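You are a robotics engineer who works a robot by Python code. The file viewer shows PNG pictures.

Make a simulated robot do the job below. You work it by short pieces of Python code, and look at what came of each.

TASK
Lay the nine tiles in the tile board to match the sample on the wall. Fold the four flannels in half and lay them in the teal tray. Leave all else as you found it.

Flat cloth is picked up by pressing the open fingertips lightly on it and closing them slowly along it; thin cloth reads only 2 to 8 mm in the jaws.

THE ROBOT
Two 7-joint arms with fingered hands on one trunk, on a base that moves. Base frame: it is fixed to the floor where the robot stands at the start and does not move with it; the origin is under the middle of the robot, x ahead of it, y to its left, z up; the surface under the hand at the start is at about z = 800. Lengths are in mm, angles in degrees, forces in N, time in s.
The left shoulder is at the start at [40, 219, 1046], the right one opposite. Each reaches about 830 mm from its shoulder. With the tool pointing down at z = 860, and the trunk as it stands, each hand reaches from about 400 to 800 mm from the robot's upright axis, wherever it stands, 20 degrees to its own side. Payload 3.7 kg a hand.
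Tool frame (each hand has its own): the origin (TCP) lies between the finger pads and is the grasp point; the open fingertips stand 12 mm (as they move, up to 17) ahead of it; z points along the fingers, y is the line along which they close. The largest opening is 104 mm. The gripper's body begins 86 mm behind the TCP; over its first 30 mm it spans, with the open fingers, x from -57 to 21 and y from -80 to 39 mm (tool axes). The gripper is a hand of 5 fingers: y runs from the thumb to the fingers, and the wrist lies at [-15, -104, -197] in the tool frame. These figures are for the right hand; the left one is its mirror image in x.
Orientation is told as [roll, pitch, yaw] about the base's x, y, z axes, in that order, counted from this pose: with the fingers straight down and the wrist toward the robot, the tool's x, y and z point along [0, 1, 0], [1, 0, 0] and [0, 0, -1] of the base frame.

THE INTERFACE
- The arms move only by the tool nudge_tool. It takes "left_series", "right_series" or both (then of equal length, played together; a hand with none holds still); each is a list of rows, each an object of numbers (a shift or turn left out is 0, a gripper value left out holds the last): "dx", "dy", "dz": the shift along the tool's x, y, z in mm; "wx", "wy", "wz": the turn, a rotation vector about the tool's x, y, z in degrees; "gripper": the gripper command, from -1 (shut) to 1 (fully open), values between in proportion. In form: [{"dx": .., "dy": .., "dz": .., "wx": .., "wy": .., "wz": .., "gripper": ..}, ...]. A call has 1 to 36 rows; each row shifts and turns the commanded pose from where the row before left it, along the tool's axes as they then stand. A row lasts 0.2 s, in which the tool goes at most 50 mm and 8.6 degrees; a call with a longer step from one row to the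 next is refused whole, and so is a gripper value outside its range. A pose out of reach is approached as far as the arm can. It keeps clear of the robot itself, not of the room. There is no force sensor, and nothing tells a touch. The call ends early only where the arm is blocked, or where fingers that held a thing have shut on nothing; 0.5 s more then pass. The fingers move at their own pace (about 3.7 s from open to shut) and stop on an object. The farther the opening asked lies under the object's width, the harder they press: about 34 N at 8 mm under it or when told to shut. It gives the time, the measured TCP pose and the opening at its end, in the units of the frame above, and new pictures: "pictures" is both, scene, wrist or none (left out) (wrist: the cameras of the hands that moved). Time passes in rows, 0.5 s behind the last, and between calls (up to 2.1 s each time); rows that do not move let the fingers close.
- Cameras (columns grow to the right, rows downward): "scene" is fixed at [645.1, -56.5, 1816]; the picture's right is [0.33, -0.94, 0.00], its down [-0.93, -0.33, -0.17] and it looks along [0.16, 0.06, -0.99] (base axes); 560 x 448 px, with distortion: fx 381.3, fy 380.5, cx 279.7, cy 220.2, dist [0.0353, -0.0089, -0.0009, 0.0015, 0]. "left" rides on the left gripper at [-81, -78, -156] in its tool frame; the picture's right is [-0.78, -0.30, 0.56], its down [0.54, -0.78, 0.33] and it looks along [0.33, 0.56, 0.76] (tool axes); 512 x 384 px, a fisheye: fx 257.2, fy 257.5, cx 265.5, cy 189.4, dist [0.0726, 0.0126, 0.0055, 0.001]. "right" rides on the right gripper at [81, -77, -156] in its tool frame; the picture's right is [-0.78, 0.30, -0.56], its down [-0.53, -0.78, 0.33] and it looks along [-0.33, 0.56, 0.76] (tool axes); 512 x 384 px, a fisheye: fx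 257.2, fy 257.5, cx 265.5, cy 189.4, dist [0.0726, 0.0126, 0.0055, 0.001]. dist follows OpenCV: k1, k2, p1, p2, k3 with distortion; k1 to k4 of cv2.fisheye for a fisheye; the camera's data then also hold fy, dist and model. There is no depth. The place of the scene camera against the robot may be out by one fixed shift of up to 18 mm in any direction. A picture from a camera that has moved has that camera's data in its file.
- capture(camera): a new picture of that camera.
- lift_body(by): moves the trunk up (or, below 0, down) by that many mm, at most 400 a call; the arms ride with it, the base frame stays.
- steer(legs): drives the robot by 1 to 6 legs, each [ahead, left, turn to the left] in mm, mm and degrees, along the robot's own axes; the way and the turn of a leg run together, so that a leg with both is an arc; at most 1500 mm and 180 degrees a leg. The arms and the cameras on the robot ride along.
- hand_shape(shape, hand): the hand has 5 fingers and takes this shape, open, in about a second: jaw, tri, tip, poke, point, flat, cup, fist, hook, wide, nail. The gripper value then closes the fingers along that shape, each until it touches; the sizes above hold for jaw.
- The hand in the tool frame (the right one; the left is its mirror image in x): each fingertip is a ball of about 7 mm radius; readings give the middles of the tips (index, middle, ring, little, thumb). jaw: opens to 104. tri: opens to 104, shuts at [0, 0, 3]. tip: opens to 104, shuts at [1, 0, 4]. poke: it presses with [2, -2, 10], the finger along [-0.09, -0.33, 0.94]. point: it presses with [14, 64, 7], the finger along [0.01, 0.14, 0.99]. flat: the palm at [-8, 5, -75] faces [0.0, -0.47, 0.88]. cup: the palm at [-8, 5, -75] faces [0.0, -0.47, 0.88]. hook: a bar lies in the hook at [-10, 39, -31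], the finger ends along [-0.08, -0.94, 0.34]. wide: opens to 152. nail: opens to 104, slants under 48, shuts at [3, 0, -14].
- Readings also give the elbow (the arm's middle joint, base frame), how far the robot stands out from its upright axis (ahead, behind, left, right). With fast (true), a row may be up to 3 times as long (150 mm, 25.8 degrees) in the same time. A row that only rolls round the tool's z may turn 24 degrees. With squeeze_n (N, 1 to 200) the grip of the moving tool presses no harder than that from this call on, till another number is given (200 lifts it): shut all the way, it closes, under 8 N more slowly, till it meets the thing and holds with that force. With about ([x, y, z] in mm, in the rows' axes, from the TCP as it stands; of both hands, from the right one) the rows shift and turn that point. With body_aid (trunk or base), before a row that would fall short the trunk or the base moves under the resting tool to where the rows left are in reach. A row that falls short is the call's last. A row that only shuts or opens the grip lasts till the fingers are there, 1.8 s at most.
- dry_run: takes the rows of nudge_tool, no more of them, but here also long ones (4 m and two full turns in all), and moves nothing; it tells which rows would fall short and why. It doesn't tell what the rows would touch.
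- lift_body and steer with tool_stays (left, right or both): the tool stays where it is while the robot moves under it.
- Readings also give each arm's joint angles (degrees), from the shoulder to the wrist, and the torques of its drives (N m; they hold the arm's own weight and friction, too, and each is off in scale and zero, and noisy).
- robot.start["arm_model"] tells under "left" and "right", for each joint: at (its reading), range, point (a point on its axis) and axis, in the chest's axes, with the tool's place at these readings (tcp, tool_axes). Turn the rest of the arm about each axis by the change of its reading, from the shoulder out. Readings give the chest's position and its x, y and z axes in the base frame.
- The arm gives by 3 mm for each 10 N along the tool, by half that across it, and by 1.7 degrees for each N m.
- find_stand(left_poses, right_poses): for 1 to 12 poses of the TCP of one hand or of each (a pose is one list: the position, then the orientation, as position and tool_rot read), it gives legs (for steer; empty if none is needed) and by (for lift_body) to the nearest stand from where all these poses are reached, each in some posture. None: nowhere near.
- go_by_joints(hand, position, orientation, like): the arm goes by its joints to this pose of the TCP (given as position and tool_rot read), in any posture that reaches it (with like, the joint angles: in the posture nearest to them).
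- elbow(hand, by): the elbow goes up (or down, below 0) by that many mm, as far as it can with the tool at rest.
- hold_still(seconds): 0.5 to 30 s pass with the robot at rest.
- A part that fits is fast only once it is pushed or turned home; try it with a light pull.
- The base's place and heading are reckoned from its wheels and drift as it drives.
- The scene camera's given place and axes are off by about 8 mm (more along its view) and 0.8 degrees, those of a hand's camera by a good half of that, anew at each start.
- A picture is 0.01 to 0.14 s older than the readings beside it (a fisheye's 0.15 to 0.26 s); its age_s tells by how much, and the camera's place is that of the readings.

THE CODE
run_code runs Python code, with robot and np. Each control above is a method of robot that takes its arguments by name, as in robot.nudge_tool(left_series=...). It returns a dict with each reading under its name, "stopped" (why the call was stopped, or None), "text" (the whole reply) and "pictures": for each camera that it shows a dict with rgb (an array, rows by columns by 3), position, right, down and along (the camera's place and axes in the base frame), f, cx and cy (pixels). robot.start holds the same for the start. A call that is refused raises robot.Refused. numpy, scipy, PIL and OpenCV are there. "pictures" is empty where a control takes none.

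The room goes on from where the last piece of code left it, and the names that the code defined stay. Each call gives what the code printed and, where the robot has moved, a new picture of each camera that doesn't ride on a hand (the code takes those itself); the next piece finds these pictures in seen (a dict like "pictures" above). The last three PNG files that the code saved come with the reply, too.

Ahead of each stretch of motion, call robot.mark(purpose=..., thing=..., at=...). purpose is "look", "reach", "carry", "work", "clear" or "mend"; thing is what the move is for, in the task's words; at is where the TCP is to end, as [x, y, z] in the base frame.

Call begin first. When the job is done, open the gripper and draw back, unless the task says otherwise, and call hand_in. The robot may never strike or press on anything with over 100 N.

Request:
begin()

```text
The code runs in /workdir/runs/start0.
time_s: 0.0
left_position: [561.0, 189.5, 1023.1]
left_tool_rot: [-0.1, -0.1, 0.5]
left_opening: 103.5
left_shape: jaw
left_fingertips: [[-5.5, 57.4, 3.3], [10.6, 59.4, 3.4], [27.5, 60.1, -0.3], [43.5, 56.9, -18.8], [-0.4, -58.8, 1.8]]
left_joint angles: [88.9, 36.2, -54.2, 93.0, 59.8, -100.9, 44.6]
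left_joint torques: [14.15, 0.46, 5.29, 0.09, -0.48, 0.55, 0.04]
left_elbow: [305.8, 394.2, 1053.0]
right_position: [537.6, -246.1, 1015.0]
right_tool_rot: [-0.1, 0.4, 0.5]
right_opening: 103.7
right_shape: jaw
right_fingertips: [[5.7, 58.1, 2.2], [-10.5, 58.4, 5.0], [-27.8, 59.3, 0.4], [-43.4, 56.5, -18.9], [-0.2, -59.5, 1.9]]
right_joint angles: [83.4, 44.5, -47.2, 98.5, -118.1, 102.1, -140.9]
right_joint torques: [14.92, 1.06, 3.96, 0.92, -0.35, -0.42, 0.07]
right_elbow: [275.8, -431.1, 1033.0]
trunk travel left (down, up): [-283.0, 188.0]
robot x, y, heading: [-2.9, 0.4, 0.1]
stands out: [640.0, 400.0, 470.0, 510.0]
chest position: [2.1, -0.3, 1045.6]
chest axes: [[1.0, 0.0, -0.0022], [0.0, 1.0, 0.0003], [0.0022, -0.0003, 1.0]]
at 0 s; pictures: scene
```

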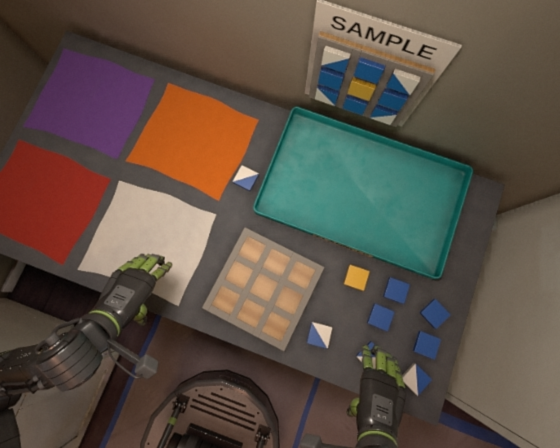

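```python
import cv2, json
from PIL import Image
print(robot.start.keys())
print(json.dumps(robot.start['arm_model']))
S0=robot.start['pictures']['scene']
print({k:v for k,v in S0.items() if k!='rgb'})
def save(img,name,s=1,crop=None):
    if crop: img=img[crop[1]:crop[3],crop[0]:crop[2]]
    if s!=1: img=cv2.resize(img,None,fx=s,fy=s,interpolation=cv2.INTER_CUBIC)
    Image.fromarray(img).save(name)
save(S0['rgb'],'s.png',3)
L0=robot.capture(camera='left'); print(L0['text'])
R0=robot.capture(camera='right')
L0=L0['pictures']['left'];R0=R0['pictures']['right']
print({k:v for k,v in L0.items() if k!='rgb'})
save(L0['rgb'],'l.png',2.5);save(R0['rgb'],'r.png',2.5)
```

```text
dict_keys(['stopped', 'text', 'time_s', 'left_position', 'left_tool_rot', 'left_opening', 'left_shape', 'left_fingertips', 'left_joint angles', 'left_joint torques', 'left_elbow', 'right_position', 'right_tool_rot', 'right_opening', 'right_shape', 'right_fingertips', 'right_joint angles', 'right_joint torques', 'right_elbow', 'trunk travel left (down, up)', 'robot x, y, heading', 'stands out', 'chest position', 'chest axes', 'pictures', 'arm_model'])
{"left": {"at": [88.89, 36.24, -54.2, 93.03, 59.83, -100.93, 44.6], "range": [[-66.0, 170.0], [-23.0, 147.0], [-147.0, 147.0], [2.0, 144.0], [-164.0, 164.0], [-115.0, 115.0], [-172.0, 172.0]], "point": [[37.7, 150.9, 0.6], [37.7, 219.4, 0.6], [114.4, 275.7, -0.7], [303.3, 393.8, 7.7], [361.7, 340.8, 62.1], [450.5, 204.6, 176.9], [483.9, 204.7, 133.2]], "axis": [[0.0, -1.0, 0.0003], [0.0171, 0.0003, 0.9999], [-0.8065, -0.5911, 0.014], [0.3319, -0.472, -0.8167], [-0.446, 0.6844, -0.5768], [-0.5519, -0.7176, -0.4248], [-0.6073, -0.0033, 0.7945]], "slides": [false, false, false, false, false, false, false], "tcp": [556.4, 190.0, -19.5], "tool_axes": [[-0.0083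, 1.0, -0.0022], [0.9999, 0.0083, 0.0069], [0.0069, -0.0022, -1.0]]}, "right": {"at": [83.39, 44.52, -47.24, 98.52, -118.14, 102.13, -140.93], "range": [[-66.0, 170.0], [-23.0, 147.0], [-147.0, 147.0], [2.0, 144.0], [-164.0, 164.0], [-115.0, 115.0], [-172.0, 172.0]], "point": [[37.7, -150.3, 0.7], [37.7, -218.9, 0.7], [105.1, -285.6, -6.9], [274.2, -430.8, -12.4], [334.6, -384.8, 46.0], [429.5, -261.0, 169.8], [462.5, -260.9, 125.8]], "axis": [[0.0, -1.0, 0.0003], [-0.1129, -0.0003, -0.9936], [0.7085, -0.7011, -0.0803], [-0.3901, -0.4839, 0.7834], [0.4767, 0.6218, 0.6214], [-0.5107, 0.7713, -0.3799], [0.5994, 0.0025, -0.8005]], "slides": [false, false, false, false, false, false, false], "tcp": [533.2, -245.8, -27.8], "tool_axes": [[-0.008, 1.0, -0.0028], [1.0, 0.008, -0.003], [-0.003, -0.0028, -1.0]]}}
{'position': array([ 645.1,  -56.5, 1816. ]), 'right': array([ 0.3326, -0.9431,  0.    ]), 'down': array([-0.9293, -0.3278, -0.1704]), 'along': array([ 0.1607,  0.0567, -0.9854]), 'f': 381.3, 'cx': 279.7, 'cy': 220.2, 'fy': 380.5, 'dist': array([ 0.0353, -0.0089, -0.0009,  0.0015,  0.    ]), 'model': 'radial', 'age_s': 0.062}
taken
{'position': array([ 482.9,  108.8, 1178.9]), 'right': array([-0.2877, -0.78  , -0.5558]), 'down': array([-0.7806,  0.5272, -0.3357]), 'along': array([ 0.5549,  0.3374, -0.7605]), 'f': 257.2, 'cx': 265.5, 'cy': 189.4, 'fy': 257.5, 'dist': array([0.0726, 0.0126, 0.0055, 0.001 ]), 'model': 'fisheye', 'age_s': 0.231}
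at 0 s; pictures: s.png, l.png, r.png
```

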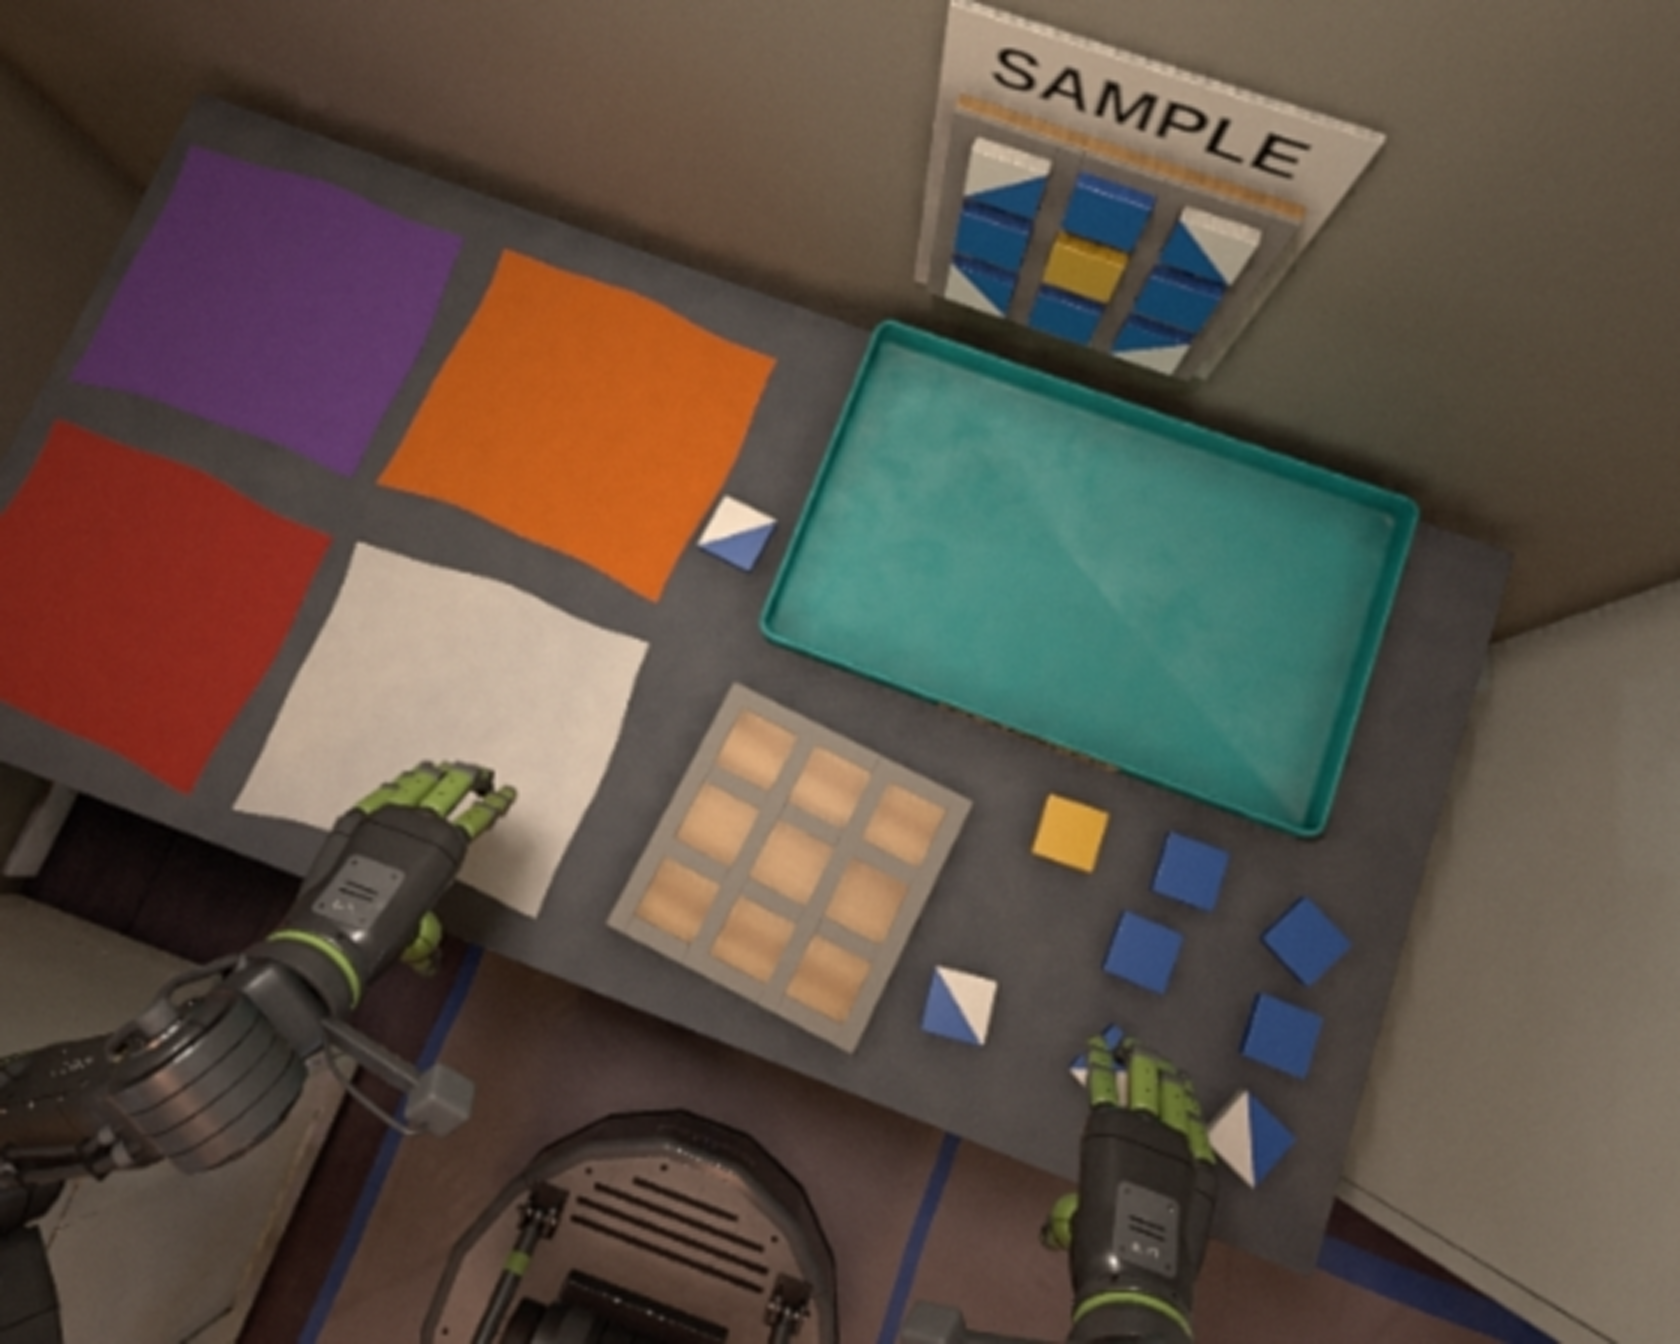

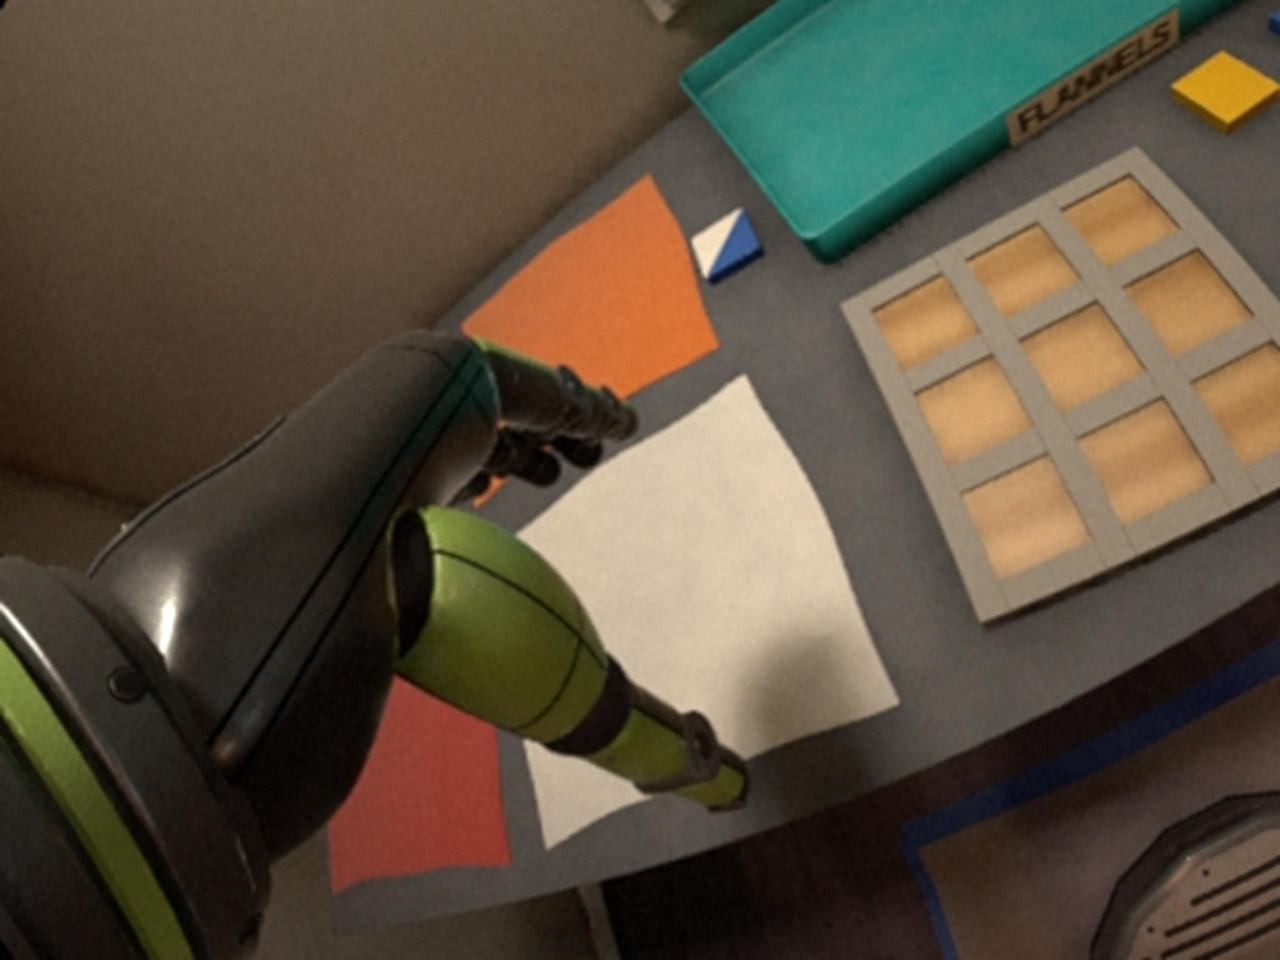

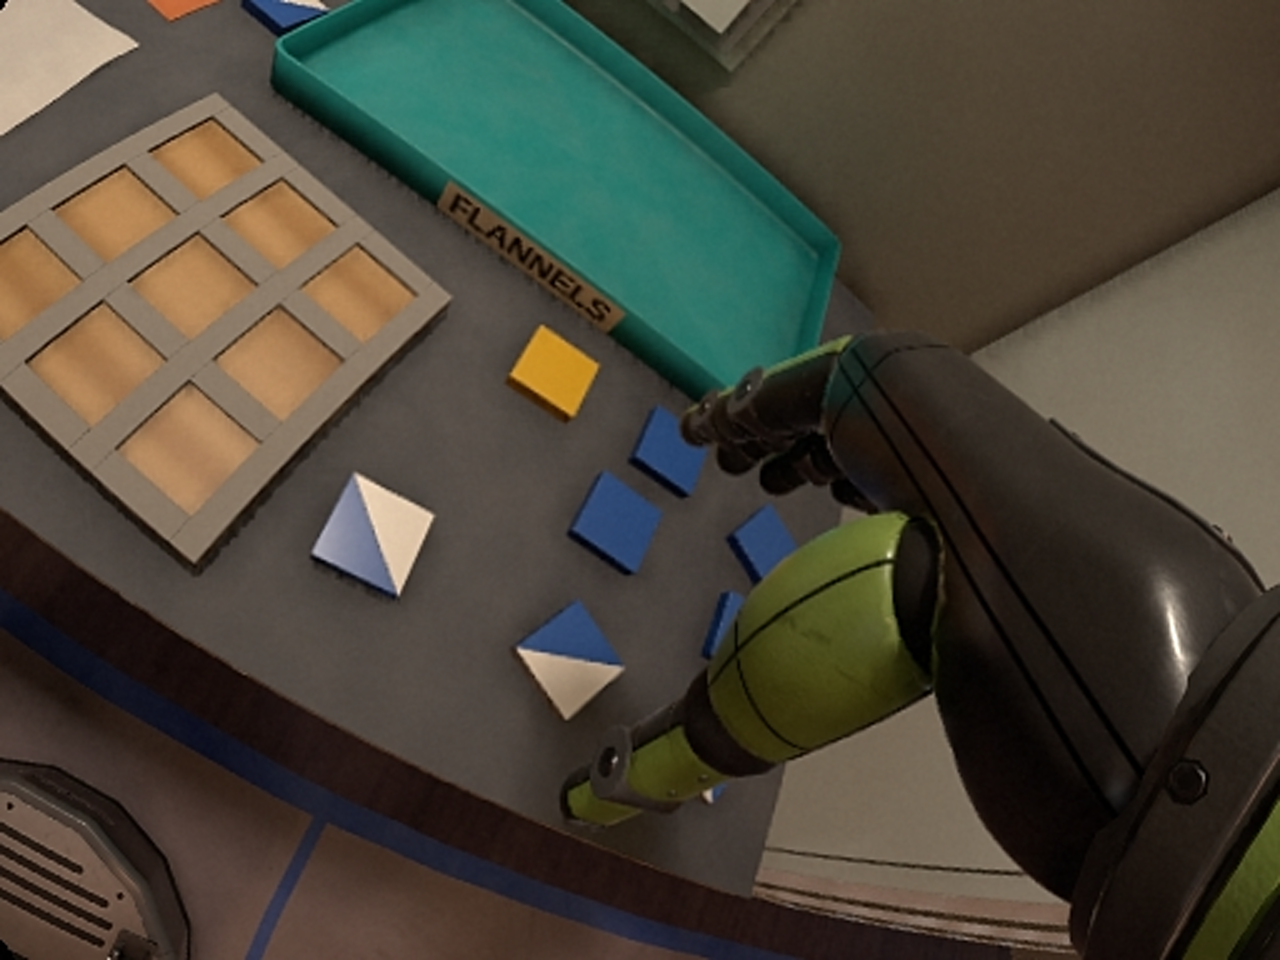

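```python
from scipy.spatial.transform import Rotation as Rot
from scipy.optimize import least_squares
def camR(c): 
    M=np.array([c['right'],c['down'],c['along']],float); u,s,vt=np.linalg.svd(M); return u@vt
def proj(c,P):
    P=np.asarray(P,float); sh=P.shape[:-1]; Q=(P.reshape(-1,3)-c['position'])@camR(c).T
    d=c['dist']
    if c['model']=='fisheye':
        r=np.hypot(Q[:,0],Q[:,1]); th=np.arctan2(r,Q[:,2]); td=th*(1+d[0]*th**2+d[1]*th**4+d[2]*th**6+d[3]*th**8)
        x=Q[:,0]/np.maximum(r,1e-9)*td; y=Q[:,1]/np.maximum(r,1e-9)*td
    else:
        a=Q[:,0]/Q[:,2]; b=Q[:,1]/Q[:,2]; r2=a*a+b*b; k=1+d[0]*r2+d[1]*r2**2+d[4]*r2**3
        x=a*k+2*d[2]*a*b+d[3]*(r2+2*a*a); y=b*k+d[2]*(r2+2*b*b)+2*d[3]*a*b
    return np.stack([c['f']*x+c['cx'],c['fy']*y+c['cy']],-1).reshape(sh+(2,))
def ray(c,uv):
    uv=np.asarray(uv,float).reshape(-1,2); x=(uv[:,0]-c['cx'])/c['f']; y=(uv[:,1]-c['cy'])/c['fy']; d=c['dist']
    if c['model']=='fisheye':
        td=np.hypot(x,y); th=td.copy()
        for _ in range(30):
            f=th*(1+d[0]*th**2+d[1]*th**4+d[2]*th**6+d[3]*th**8)-td
            th-=f/(1+3*d[0]*th**2+5*d[1]*th**4+7*d[2]*th**6+9*d[3]*th**8)
        q=np.stack([np.sin(th)*x/np.maximum(td,1e-9),np.sin(th)*y/np.maximum(td,1e-9),np.cos(th)],-1)
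    else:
        a,b=x.copy(),y.copy()
        for _ in range(30):
            r2=a*a+b*b; k=1+d[0]*r2+d[1]*r2**2+d[4]*r2**3
            a,b=(x-2*d[2]*a*b-d[3]*(r2+2*a*a))/k,(y-d[2]*(r2+2*b*b)-2*d[3]*a*b)/k
        q=np.stack([a,b,np.ones_like(a)],-1); q/=np.linalg.norm(q,axis=1)[:,None]
    return q@camR(c)
def onz(c,uv,z):
    r=ray(c,uv); t=(z-c['position'][2])/r[:,2]; return c['position']+r*t[:,None]
def ortho(c,z,x0,x1,y0,y1,s=1.0,grid=50,img=None):
    # up=+x, left=+y
    xs=x1-(np.arange(int((x1-x0)*s)))/s; ys=y1-(np.arange(int((y1-y0)*s)))/s
    X,Y=np.meshgrid(xs,ys,indexing='ij'); uv=proj(c,np.stack([X,Y,np.full_like(X,z)],-1)).astype(np.float32)
    o=cv2.remap(c['rgb'] if img is None else img,uv[...,0],uv[...,1],cv2.INTER_CUBIC)
    if grid:
        o=o.copy(); g=o.copy()
        for x in range(int(np.ceil(x0/grid)*grid),int(x1),grid):
            r=int(round((x1-x)*s)); cv2.line(g,(0,r),(o.shape[1],r),(255,255,255),1); cv2.putText(o,str(x),(2,r-2),0,0.4,(255,255,0),1);cv2.putText(g,str(x),(2,r-2),0,0.4,(255,255,0),1)
        for y in range(int(np.ceil(y0/grid)*grid),int(y1),grid):
            r=int(round((y1-y)*s)); cv2.line(g,(r,0),(r,o.shape[0]),(255,255,255),1); cv2.putText(o,str(y),(r+2,12),0,0.4,(255,255,0),1);cv2.putText(g,str(y),(r+2,12),0,0.4,(255,255,0),1)
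        o=cv2.addWeighted(o,0.75,g,0.25,0)
    return o
def cap(cam,n=4):
    ps=[robot.capture(camera=cam)['pictures'][cam] for _ in range(n)]
    c=dict(ps[-1]); c['rgb']=np.clip(np.mean([p['rgb'].astype(float) for p in ps],0)+.5,0,255).astype(np.uint8); return c
S0=cap('scene',8);L0=cap('left',8);R0=cap('right',8)
save(ortho(S0,800,350,1200,-620,900,1.1),'s.png')
save(ortho(L0,800,350,1200,-620,900,1.1),'l.png')
save(ortho(R0,800,350,1200,-620,900,1.1),'r.png')
```

```text
at 0 s; pictures: s.png, l.png, r.png
```

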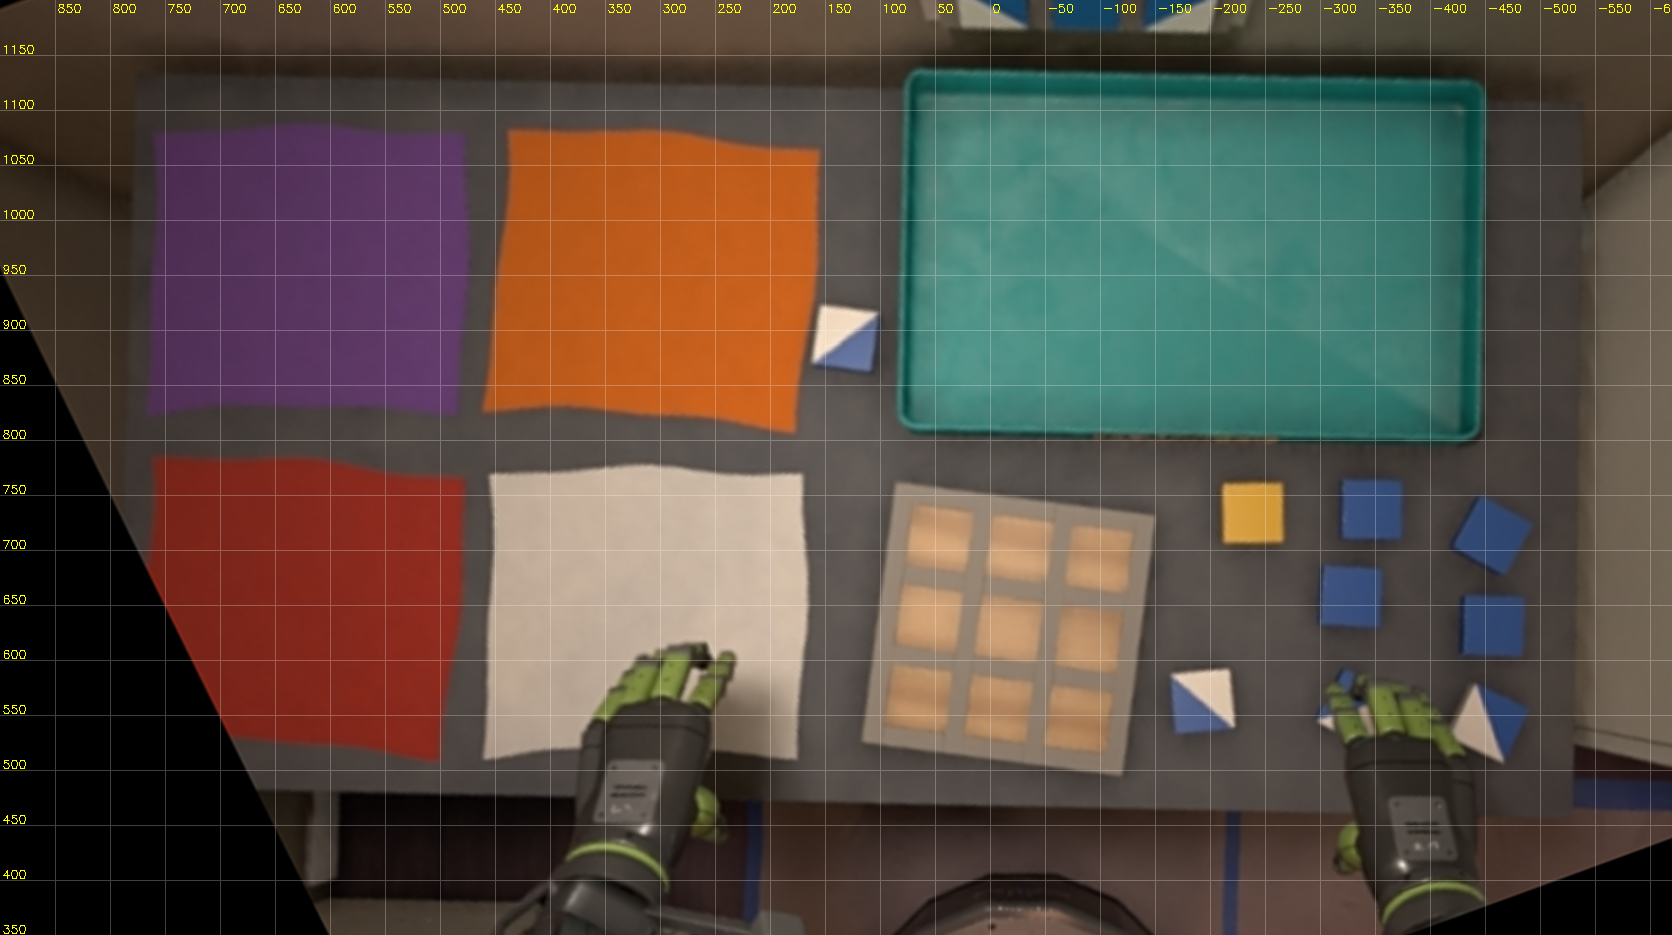

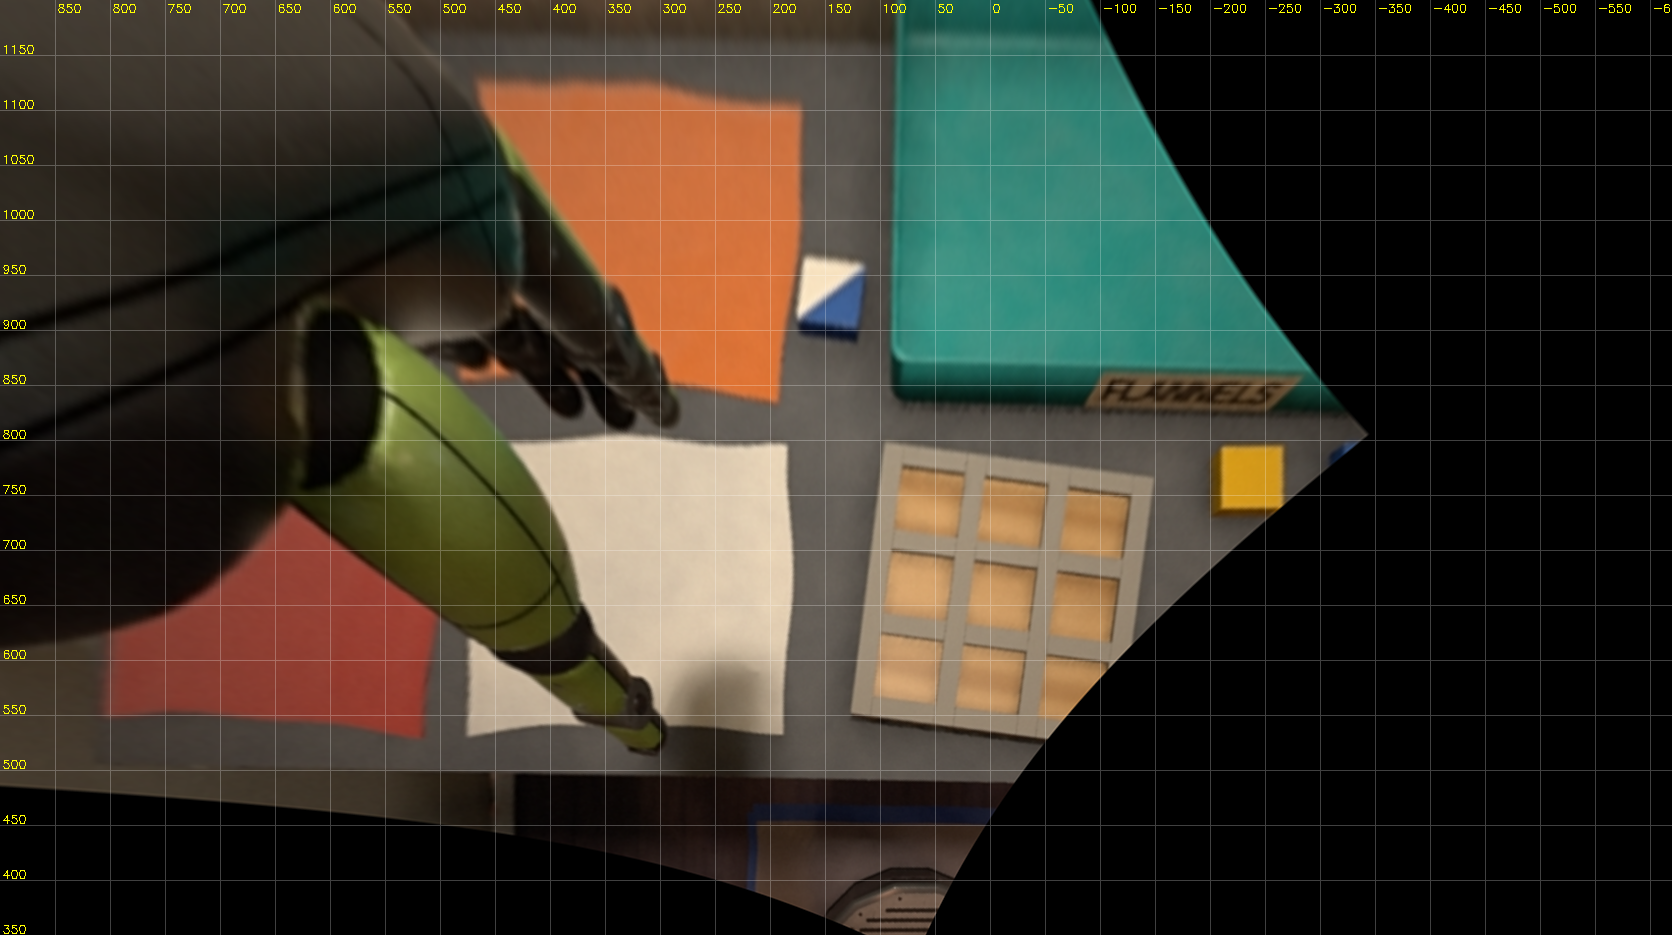

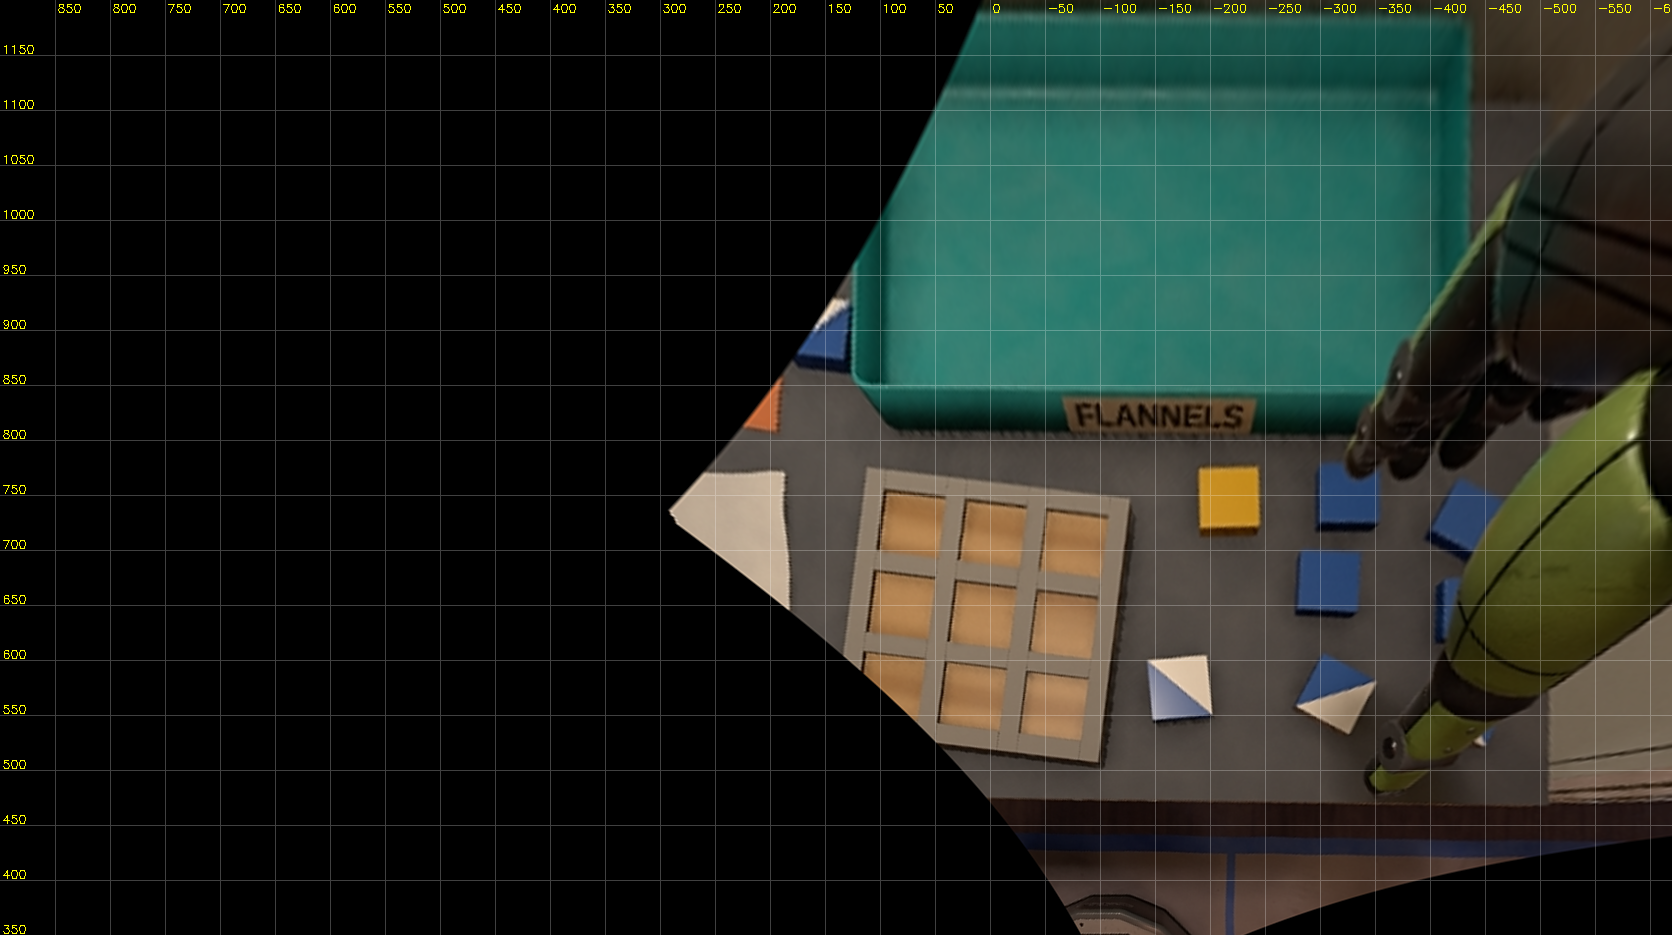

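```python
ys=np.linspace(120,-300,840); zs=np.linspace(1300,850,900)
Z,Y=np.meshgrid(zs,ys,indexing='ij'); uv=proj(S0,np.stack([np.full_like(Z,1120),Y,Z],-1)).astype(np.float32)
save(cv2.remap(S0['rgb'],uv[...,0],uv[...,1],cv2.INTER_CUBIC),'s.png')
save(L0['rgb'],'l.png',5,(260,0,512,270))
save(R0['rgb'],'r.png',5,(0,0,320,300))
```

```text
at 0 s; pictures: s.png, l.png, r.png
```

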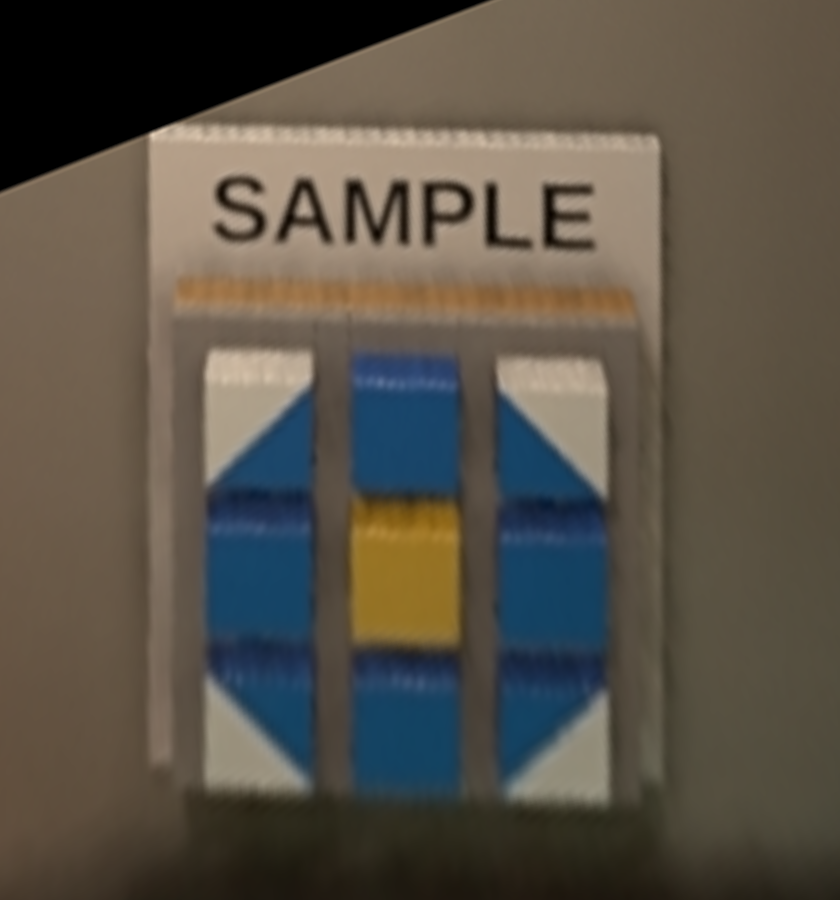

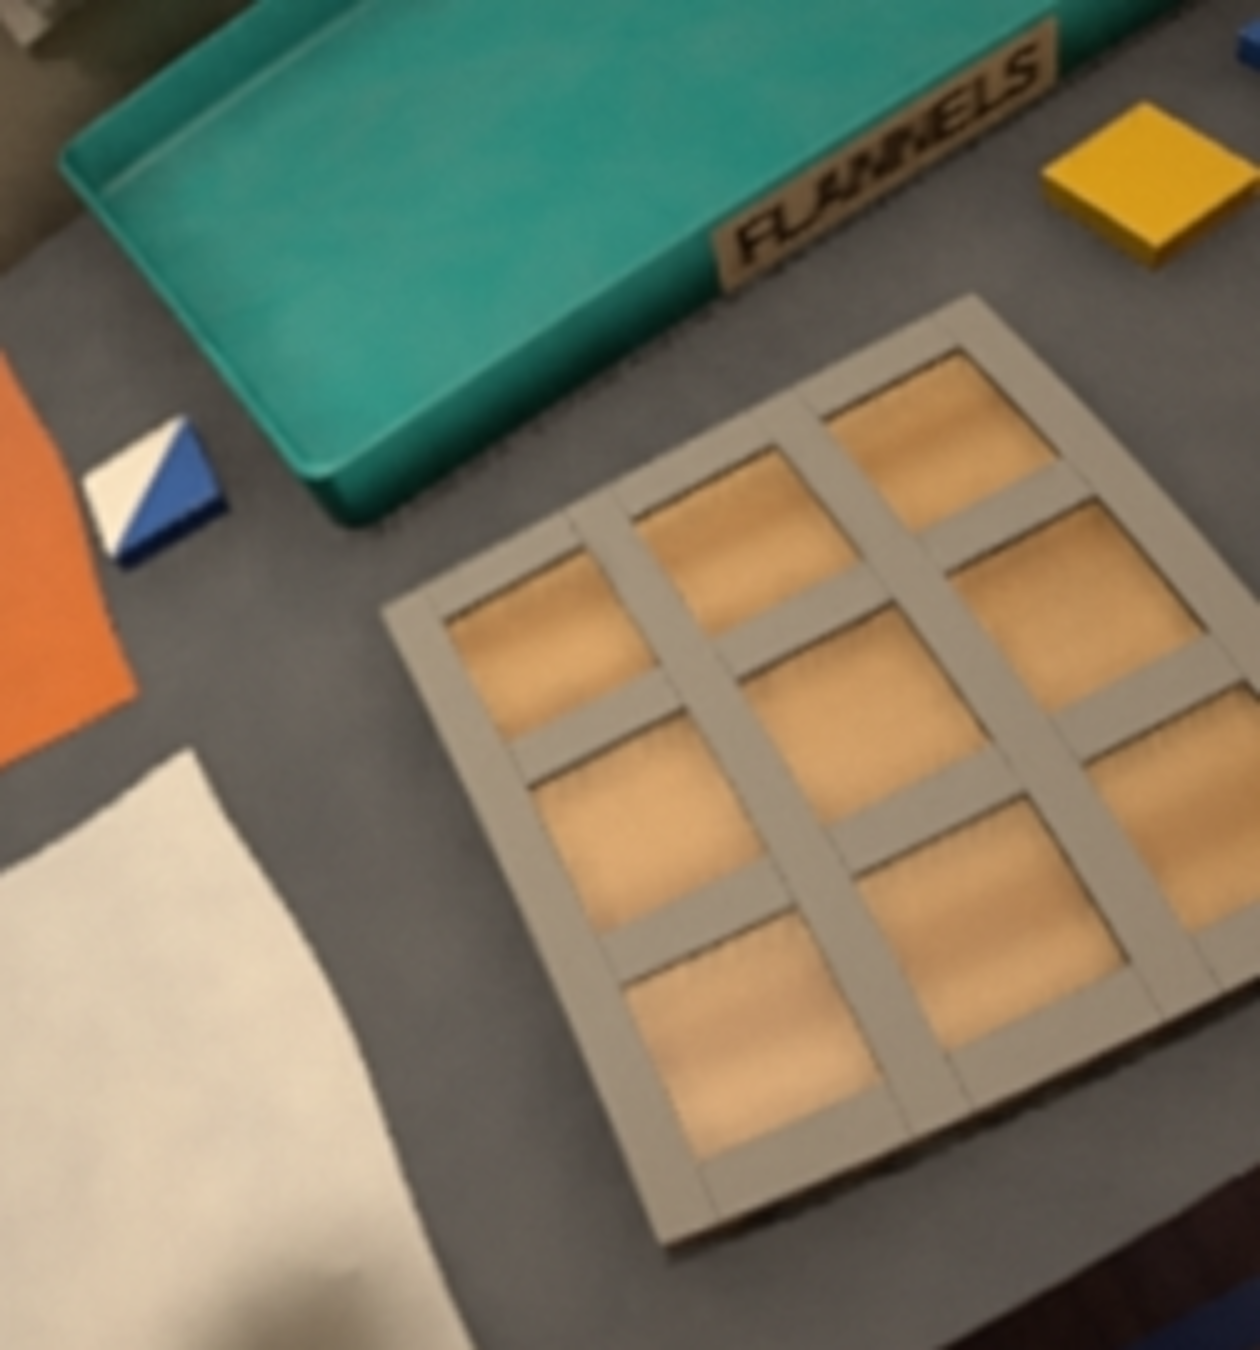

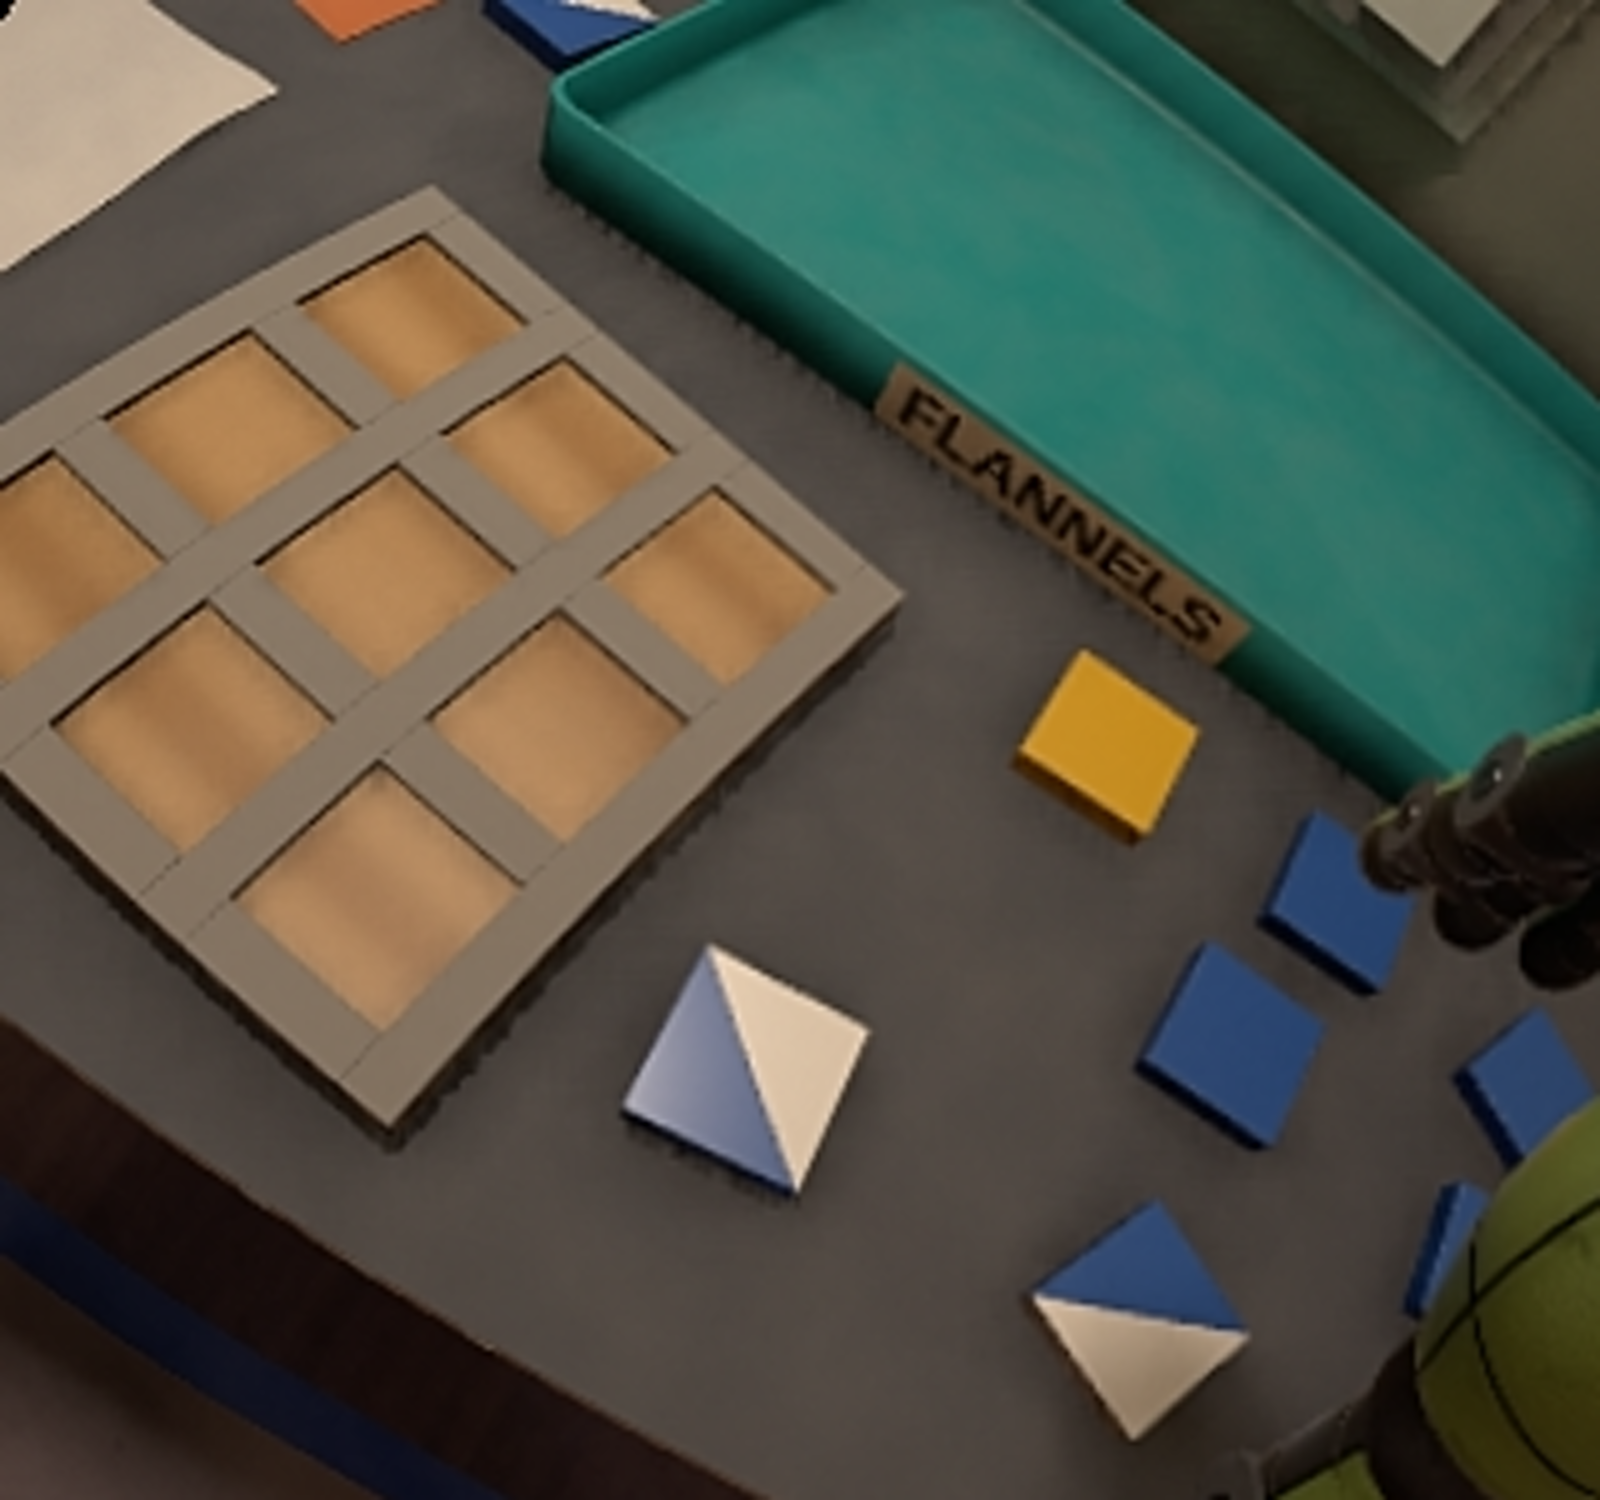

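```python
def px(p,o,s): return (np.array(p,float)+.5)/s-.5+np.array(o)
Lp={'bFL':(380,608),'bFR':(974,291),'bNL':(665,1246)}
def addp(D,r,c,pts):
    for k,p in zip(['FL','FR','NR','NL'],pts):
        if p is not None: D['p%d%d%s'%(r,c,k)]=p
addp(Lp,0,0,[(444,622),(586,547),(663,666),(508,743)]);addp(Lp,0,1,[(632,520),(778,443),(866,560),(712,640)]);addp(Lp,0,2,[(820,419),(960,346),(1062,456),(913,537)])
addp(Lp,1,0,[(528,785),(685,708),(772,853),(600,936)]);addp(Lp,1,1,[(736,681),(893,600),(994,744),(828,826)]);addp(Lp,1,2,[(945,574),(1098,494),(1210,632),(1052,716)])
addp(Lp,2,0,[(622,987),(798,905),(885,1080),(699,1162)]);addp(Lp,2,1,[(854,876),(1028,792),(1132,962),(949,1051)]);addp(Lp,2,2,[(1083,764),(1248,681),None,(1194,936)])
Lp.update({'tYFL':(1042,175),'tYFR':(1146,100),'tYNL':(1152,248),'tAFL':(82,481),'tAFR':(185,415),'tANR':(222,490),'tANL':(117,555),'fWFR':(191,747),'fONR':(138,693),'uYNL':(1152,268),'uANL':(123,571),'uANR':(229,508)})
Lp={k:px(v,(260,0),5) for k,v in Lp.items()}
Lp.update({k:px(v,(0,0),2.5) for k,v in {'fWNR':(899,703),'fWNL':(547,850),'fRNR':(511,862),'fOFR':(650,174),'fOFL':(461,327)}.items()})
Rp={'bFL':(431,184),'bFR':(905,595),'bNR':(391,1128)}
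addp(Rp,0,0,[(428,232),(529,323),(400,403),(296,303)]);addp(Rp,0,1,[(566,354),(679,453),(556,540),(440,433)]);addp(Rp,0,2,[(717,485),(838,592),(724,686),(598,577)])
addp(Rp,1,0,[(249,328),(360,427),(214,527),(102,417)]);addp(Rp,1,1,[(398,463),(517,569),(379,681),(255,563)]);addp(Rp,1,2,[(561,608),(691,719),(564,843),(427,717)])
addp(Rp,2,0,[(53,450),(168,561),None,None]);addp(Rp,2,1,[(209,600),(336,720),(184,853),(50,722)]);addp(Rp,2,2,[(382,760),(525,883),(381,1031),(231,898)])
Rp.update({'tYFL':(1085,649),'tYFR':(1200,730),'tYNR':(1146,833),'tYNL':(1019,749),'uYNR':(1136,847),'uYNL':(1012,766),'tBFL':(710,944),'tBFR':(871,1030),'tBNR':(797,1190),'tBNL':(623,1104),
 'tCFL':(1158,1200),'tCFR':(1250,1333),'tCNR':(1134,1441),'tCNL':(1032,1296),'tFFL':(1209,941),'tFFR':(1326,1025),'tFNR':(1272,1144),'tFNL':(1143,1054),'fWFR':(279,91),'fONR':(340,43)})
Rp={k:px(v,(0,0),5) for k,v in Rp.items()}
Sp={'bFL':(736,682),'bFR':(973,802),'bNR':(852,1053),'bNL':(607,921),'tYFL':(1053,794),'tYFR':(1109,813),'tYNR':(1090,872),'tYNL':(1033,851),'tBFL':(937,965),'tBFR':(998,981),'tBNR':(986,1045),'tBNL':(921,1030),
 'tAFL':(727,495),'tAFR':(776,521),'tANR':(749,571),'tANL':(698,544),'tFFL':(1126,909),'tFFR':(1184,933),'tFNR':(1163,995),'tFNL':(1104,971),
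 'fWFR':(649,644),'fWFL':(358,541),'fWNL':(233,807),'fWNR':(536,917),'fONR':(656,602),'fOFR':(776,360),'fOFL':(505,250),'fONL':(379,483),'fRNR':(191,795),'fRFR':(331,539),'fRFL':(58,420)}
Sp={k:px(v,(0,0),3) for k,v in Sp.items()}
CN={'FL':(1,1),'FR':(1,-1),'NR':(-1,-1),'NL':(-1,1)}
def rot2(a): a=np.radians(a); return np.array([[np.cos(a),-np.sin(a)],[np.sin(a),np.cos(a)]])
def adj(c,p):
    c=dict(c); M=camR(c)@Rot.from_rotvec(np.radians(p[3:6])).as_matrix().T
    c['position']=c['position']+p[:3]; c['right'],c['down'],c['along']=M; return c
class Par:
    def __init__(s): s.v={}; s.pr={}
    def add(s,k,v,sig=None,mu=None):
        s.v[k]=np.atleast_1d(np.array(v,float)).copy()
        if sig is not None: s.pr[k]=(s.v[k].copy() if mu is None else np.array(mu,float),np.array(sig,float))
    def solve(s,fn,keys=None,loss='linear',fs=2.0):
        keys=keys or list(s.v); n=np.cumsum([0]+[len(s.v[k]) for k in keys])
        def f(x):
            v=dict(s.v); v.update({k:x[n[i]:n[i+1]] for i,k in enumerate(keys)})
            return np.concatenate([fn(v)]+[(v[k]-s.pr[k][0])/s.pr[k][1] for k in keys if k in s.pr])
        r=least_squares(f,np.concatenate([s.v[k] for k in keys]),loss=loss,f_scale=fs,x_scale='jac')
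        sd=np.sqrt(np.diag(np.linalg.pinv(r.jac.T@r.jac)))
        s.sd={k:sd[n[i]:n[i+1]] for i,k in enumerate(keys)}
        s.v.update({k:r.x[n[i]:n[i+1]] for i,k in enumerate(keys)}); return r
P=Par(); P.add('S',[0]*6,[10]*3+[.6]*3);P.add('L',[0]*6,[4]*3+[.45]*3);P.add('R',[0]*6,[4]*3+[.45]*3)
P.add('zt',800,8);P.add('b',[640,0,-7]);P.add('bd',[72,56,232,10]);P.add('td',[52,12])
for k,v in dict(Y=[740,-230,0],A=[890,135,-8],B=[570,-180,4],C=[565,-314,-26],F=[665,-310,0]).items(): P.add('t'+k,v)
for k in Sp:
    if k[0]=='f': P.add(k,onz(S0,Sp[k],800)[0,:2])
def pt(v,k):
    zt=v['zt'][0]
    if k[0]=='b': return np.r_[v['b'][:2]+rot2(v['b'][2])@(np.array(CN[k[1:]])*v['bd'][2]/2),zt+v['bd'][3]]
    if k[0]=='p': return np.r_[v['b'][:2]+rot2(v['b'][2])@(np.array([1-int(k[1]),1-int(k[2])])*v['bd'][0]+np.array(CN[k[3:]])*v['bd'][1]/2),zt+v['bd'][3]]
    if k[0] in 'tu': t=v['t'+k[1]]; return np.r_[t[:2]+rot2(t[2])@(np.array(CN[k[2:]])*v['td'][0]/2),zt+(v['td'][1] if k[0]=='t' else 0)]
    return np.r_[v[k],zt+1.5]
def fn(v):
    return np.concatenate([(proj(adj(c,v[n]),[pt(v,k) for k in D])-np.array(list(D.values()))).ravel()/.4 for c,n,D in [(S0,'S',Sp),(L0,'L',Lp),(R0,'R',Rp)]])
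r=P.solve(fn); print(np.std(fn(P.v))*.4)
np.set_printoptions(precision=2,suppress=True,linewidth=160)
for k in P.v: print(k,P.v[k],P.sd[k])
save(ortho(adj(S0,P.v['S']),0,-300,1300,-1300,1700,.5,100),'s.png')
```

```text
0.31116951421278244
S [ 4.4  10.98 -7.25  0.26 -0.39  0.18] [5.52 5.06 7.23 0.27 0.3  0.28]
L [-2.72  2.75 -1.36 -0.21  0.86 -0.06] [2.85 3.16 2.65 0.11 0.12 0.28]
R [ 2.01 -4.5   1.75  0.28 -0.35 -0.27] [2.9  3.16 2.65 0.11 0.15 0.28]
zt [803.11] [4.79]
b [640.22  -2.92  -7.24] [3.34 2.95 0.28]
bd [ 71.74  54.37 232.37  14.36] [0.77 0.59 2.5  0.71]
td [52.4  10.26] [0.59 0.56]
tY [ 744.55 -220.3     0.3 ] [4.16 3.72 0.44]
tA [899.77 143.45  -7.32] [5.49 3.97 0.58]
tB [ 576.61 -175.5     4.81] [3.11 3.27 0.47]
tC [ 569.89 -313.28  -27.66] [3.3  4.21 0.57]
tF [ 670.07 -307.31   -3.37] [3.76 4.23 0.53]
fWFR [778.02 183.3 ] [4.48 4.  ]
fWFL [778.21 466.14] [5.08 6.59]
fWNL [521.89 469.32] [3.78 6.36]
fWNR [523.35 188.44] [3.11 3.75]
fONR [815.7 191.3] [4.81 4.12]
fOFR [1069.56  169.71] [7.32 4.65]
fOFL [1086.55  451.09] [7.9  6.96]
fONL [835.1  470.34] [5.53 6.72]
fRNR [520.75 508.82] [3.91 6.78]
fRFR [771.73 489.71] [5.08 6.83]
fRFL [791.48 768.33] [ 6.02 10.06]
at 0 s; pictures: s.png
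```

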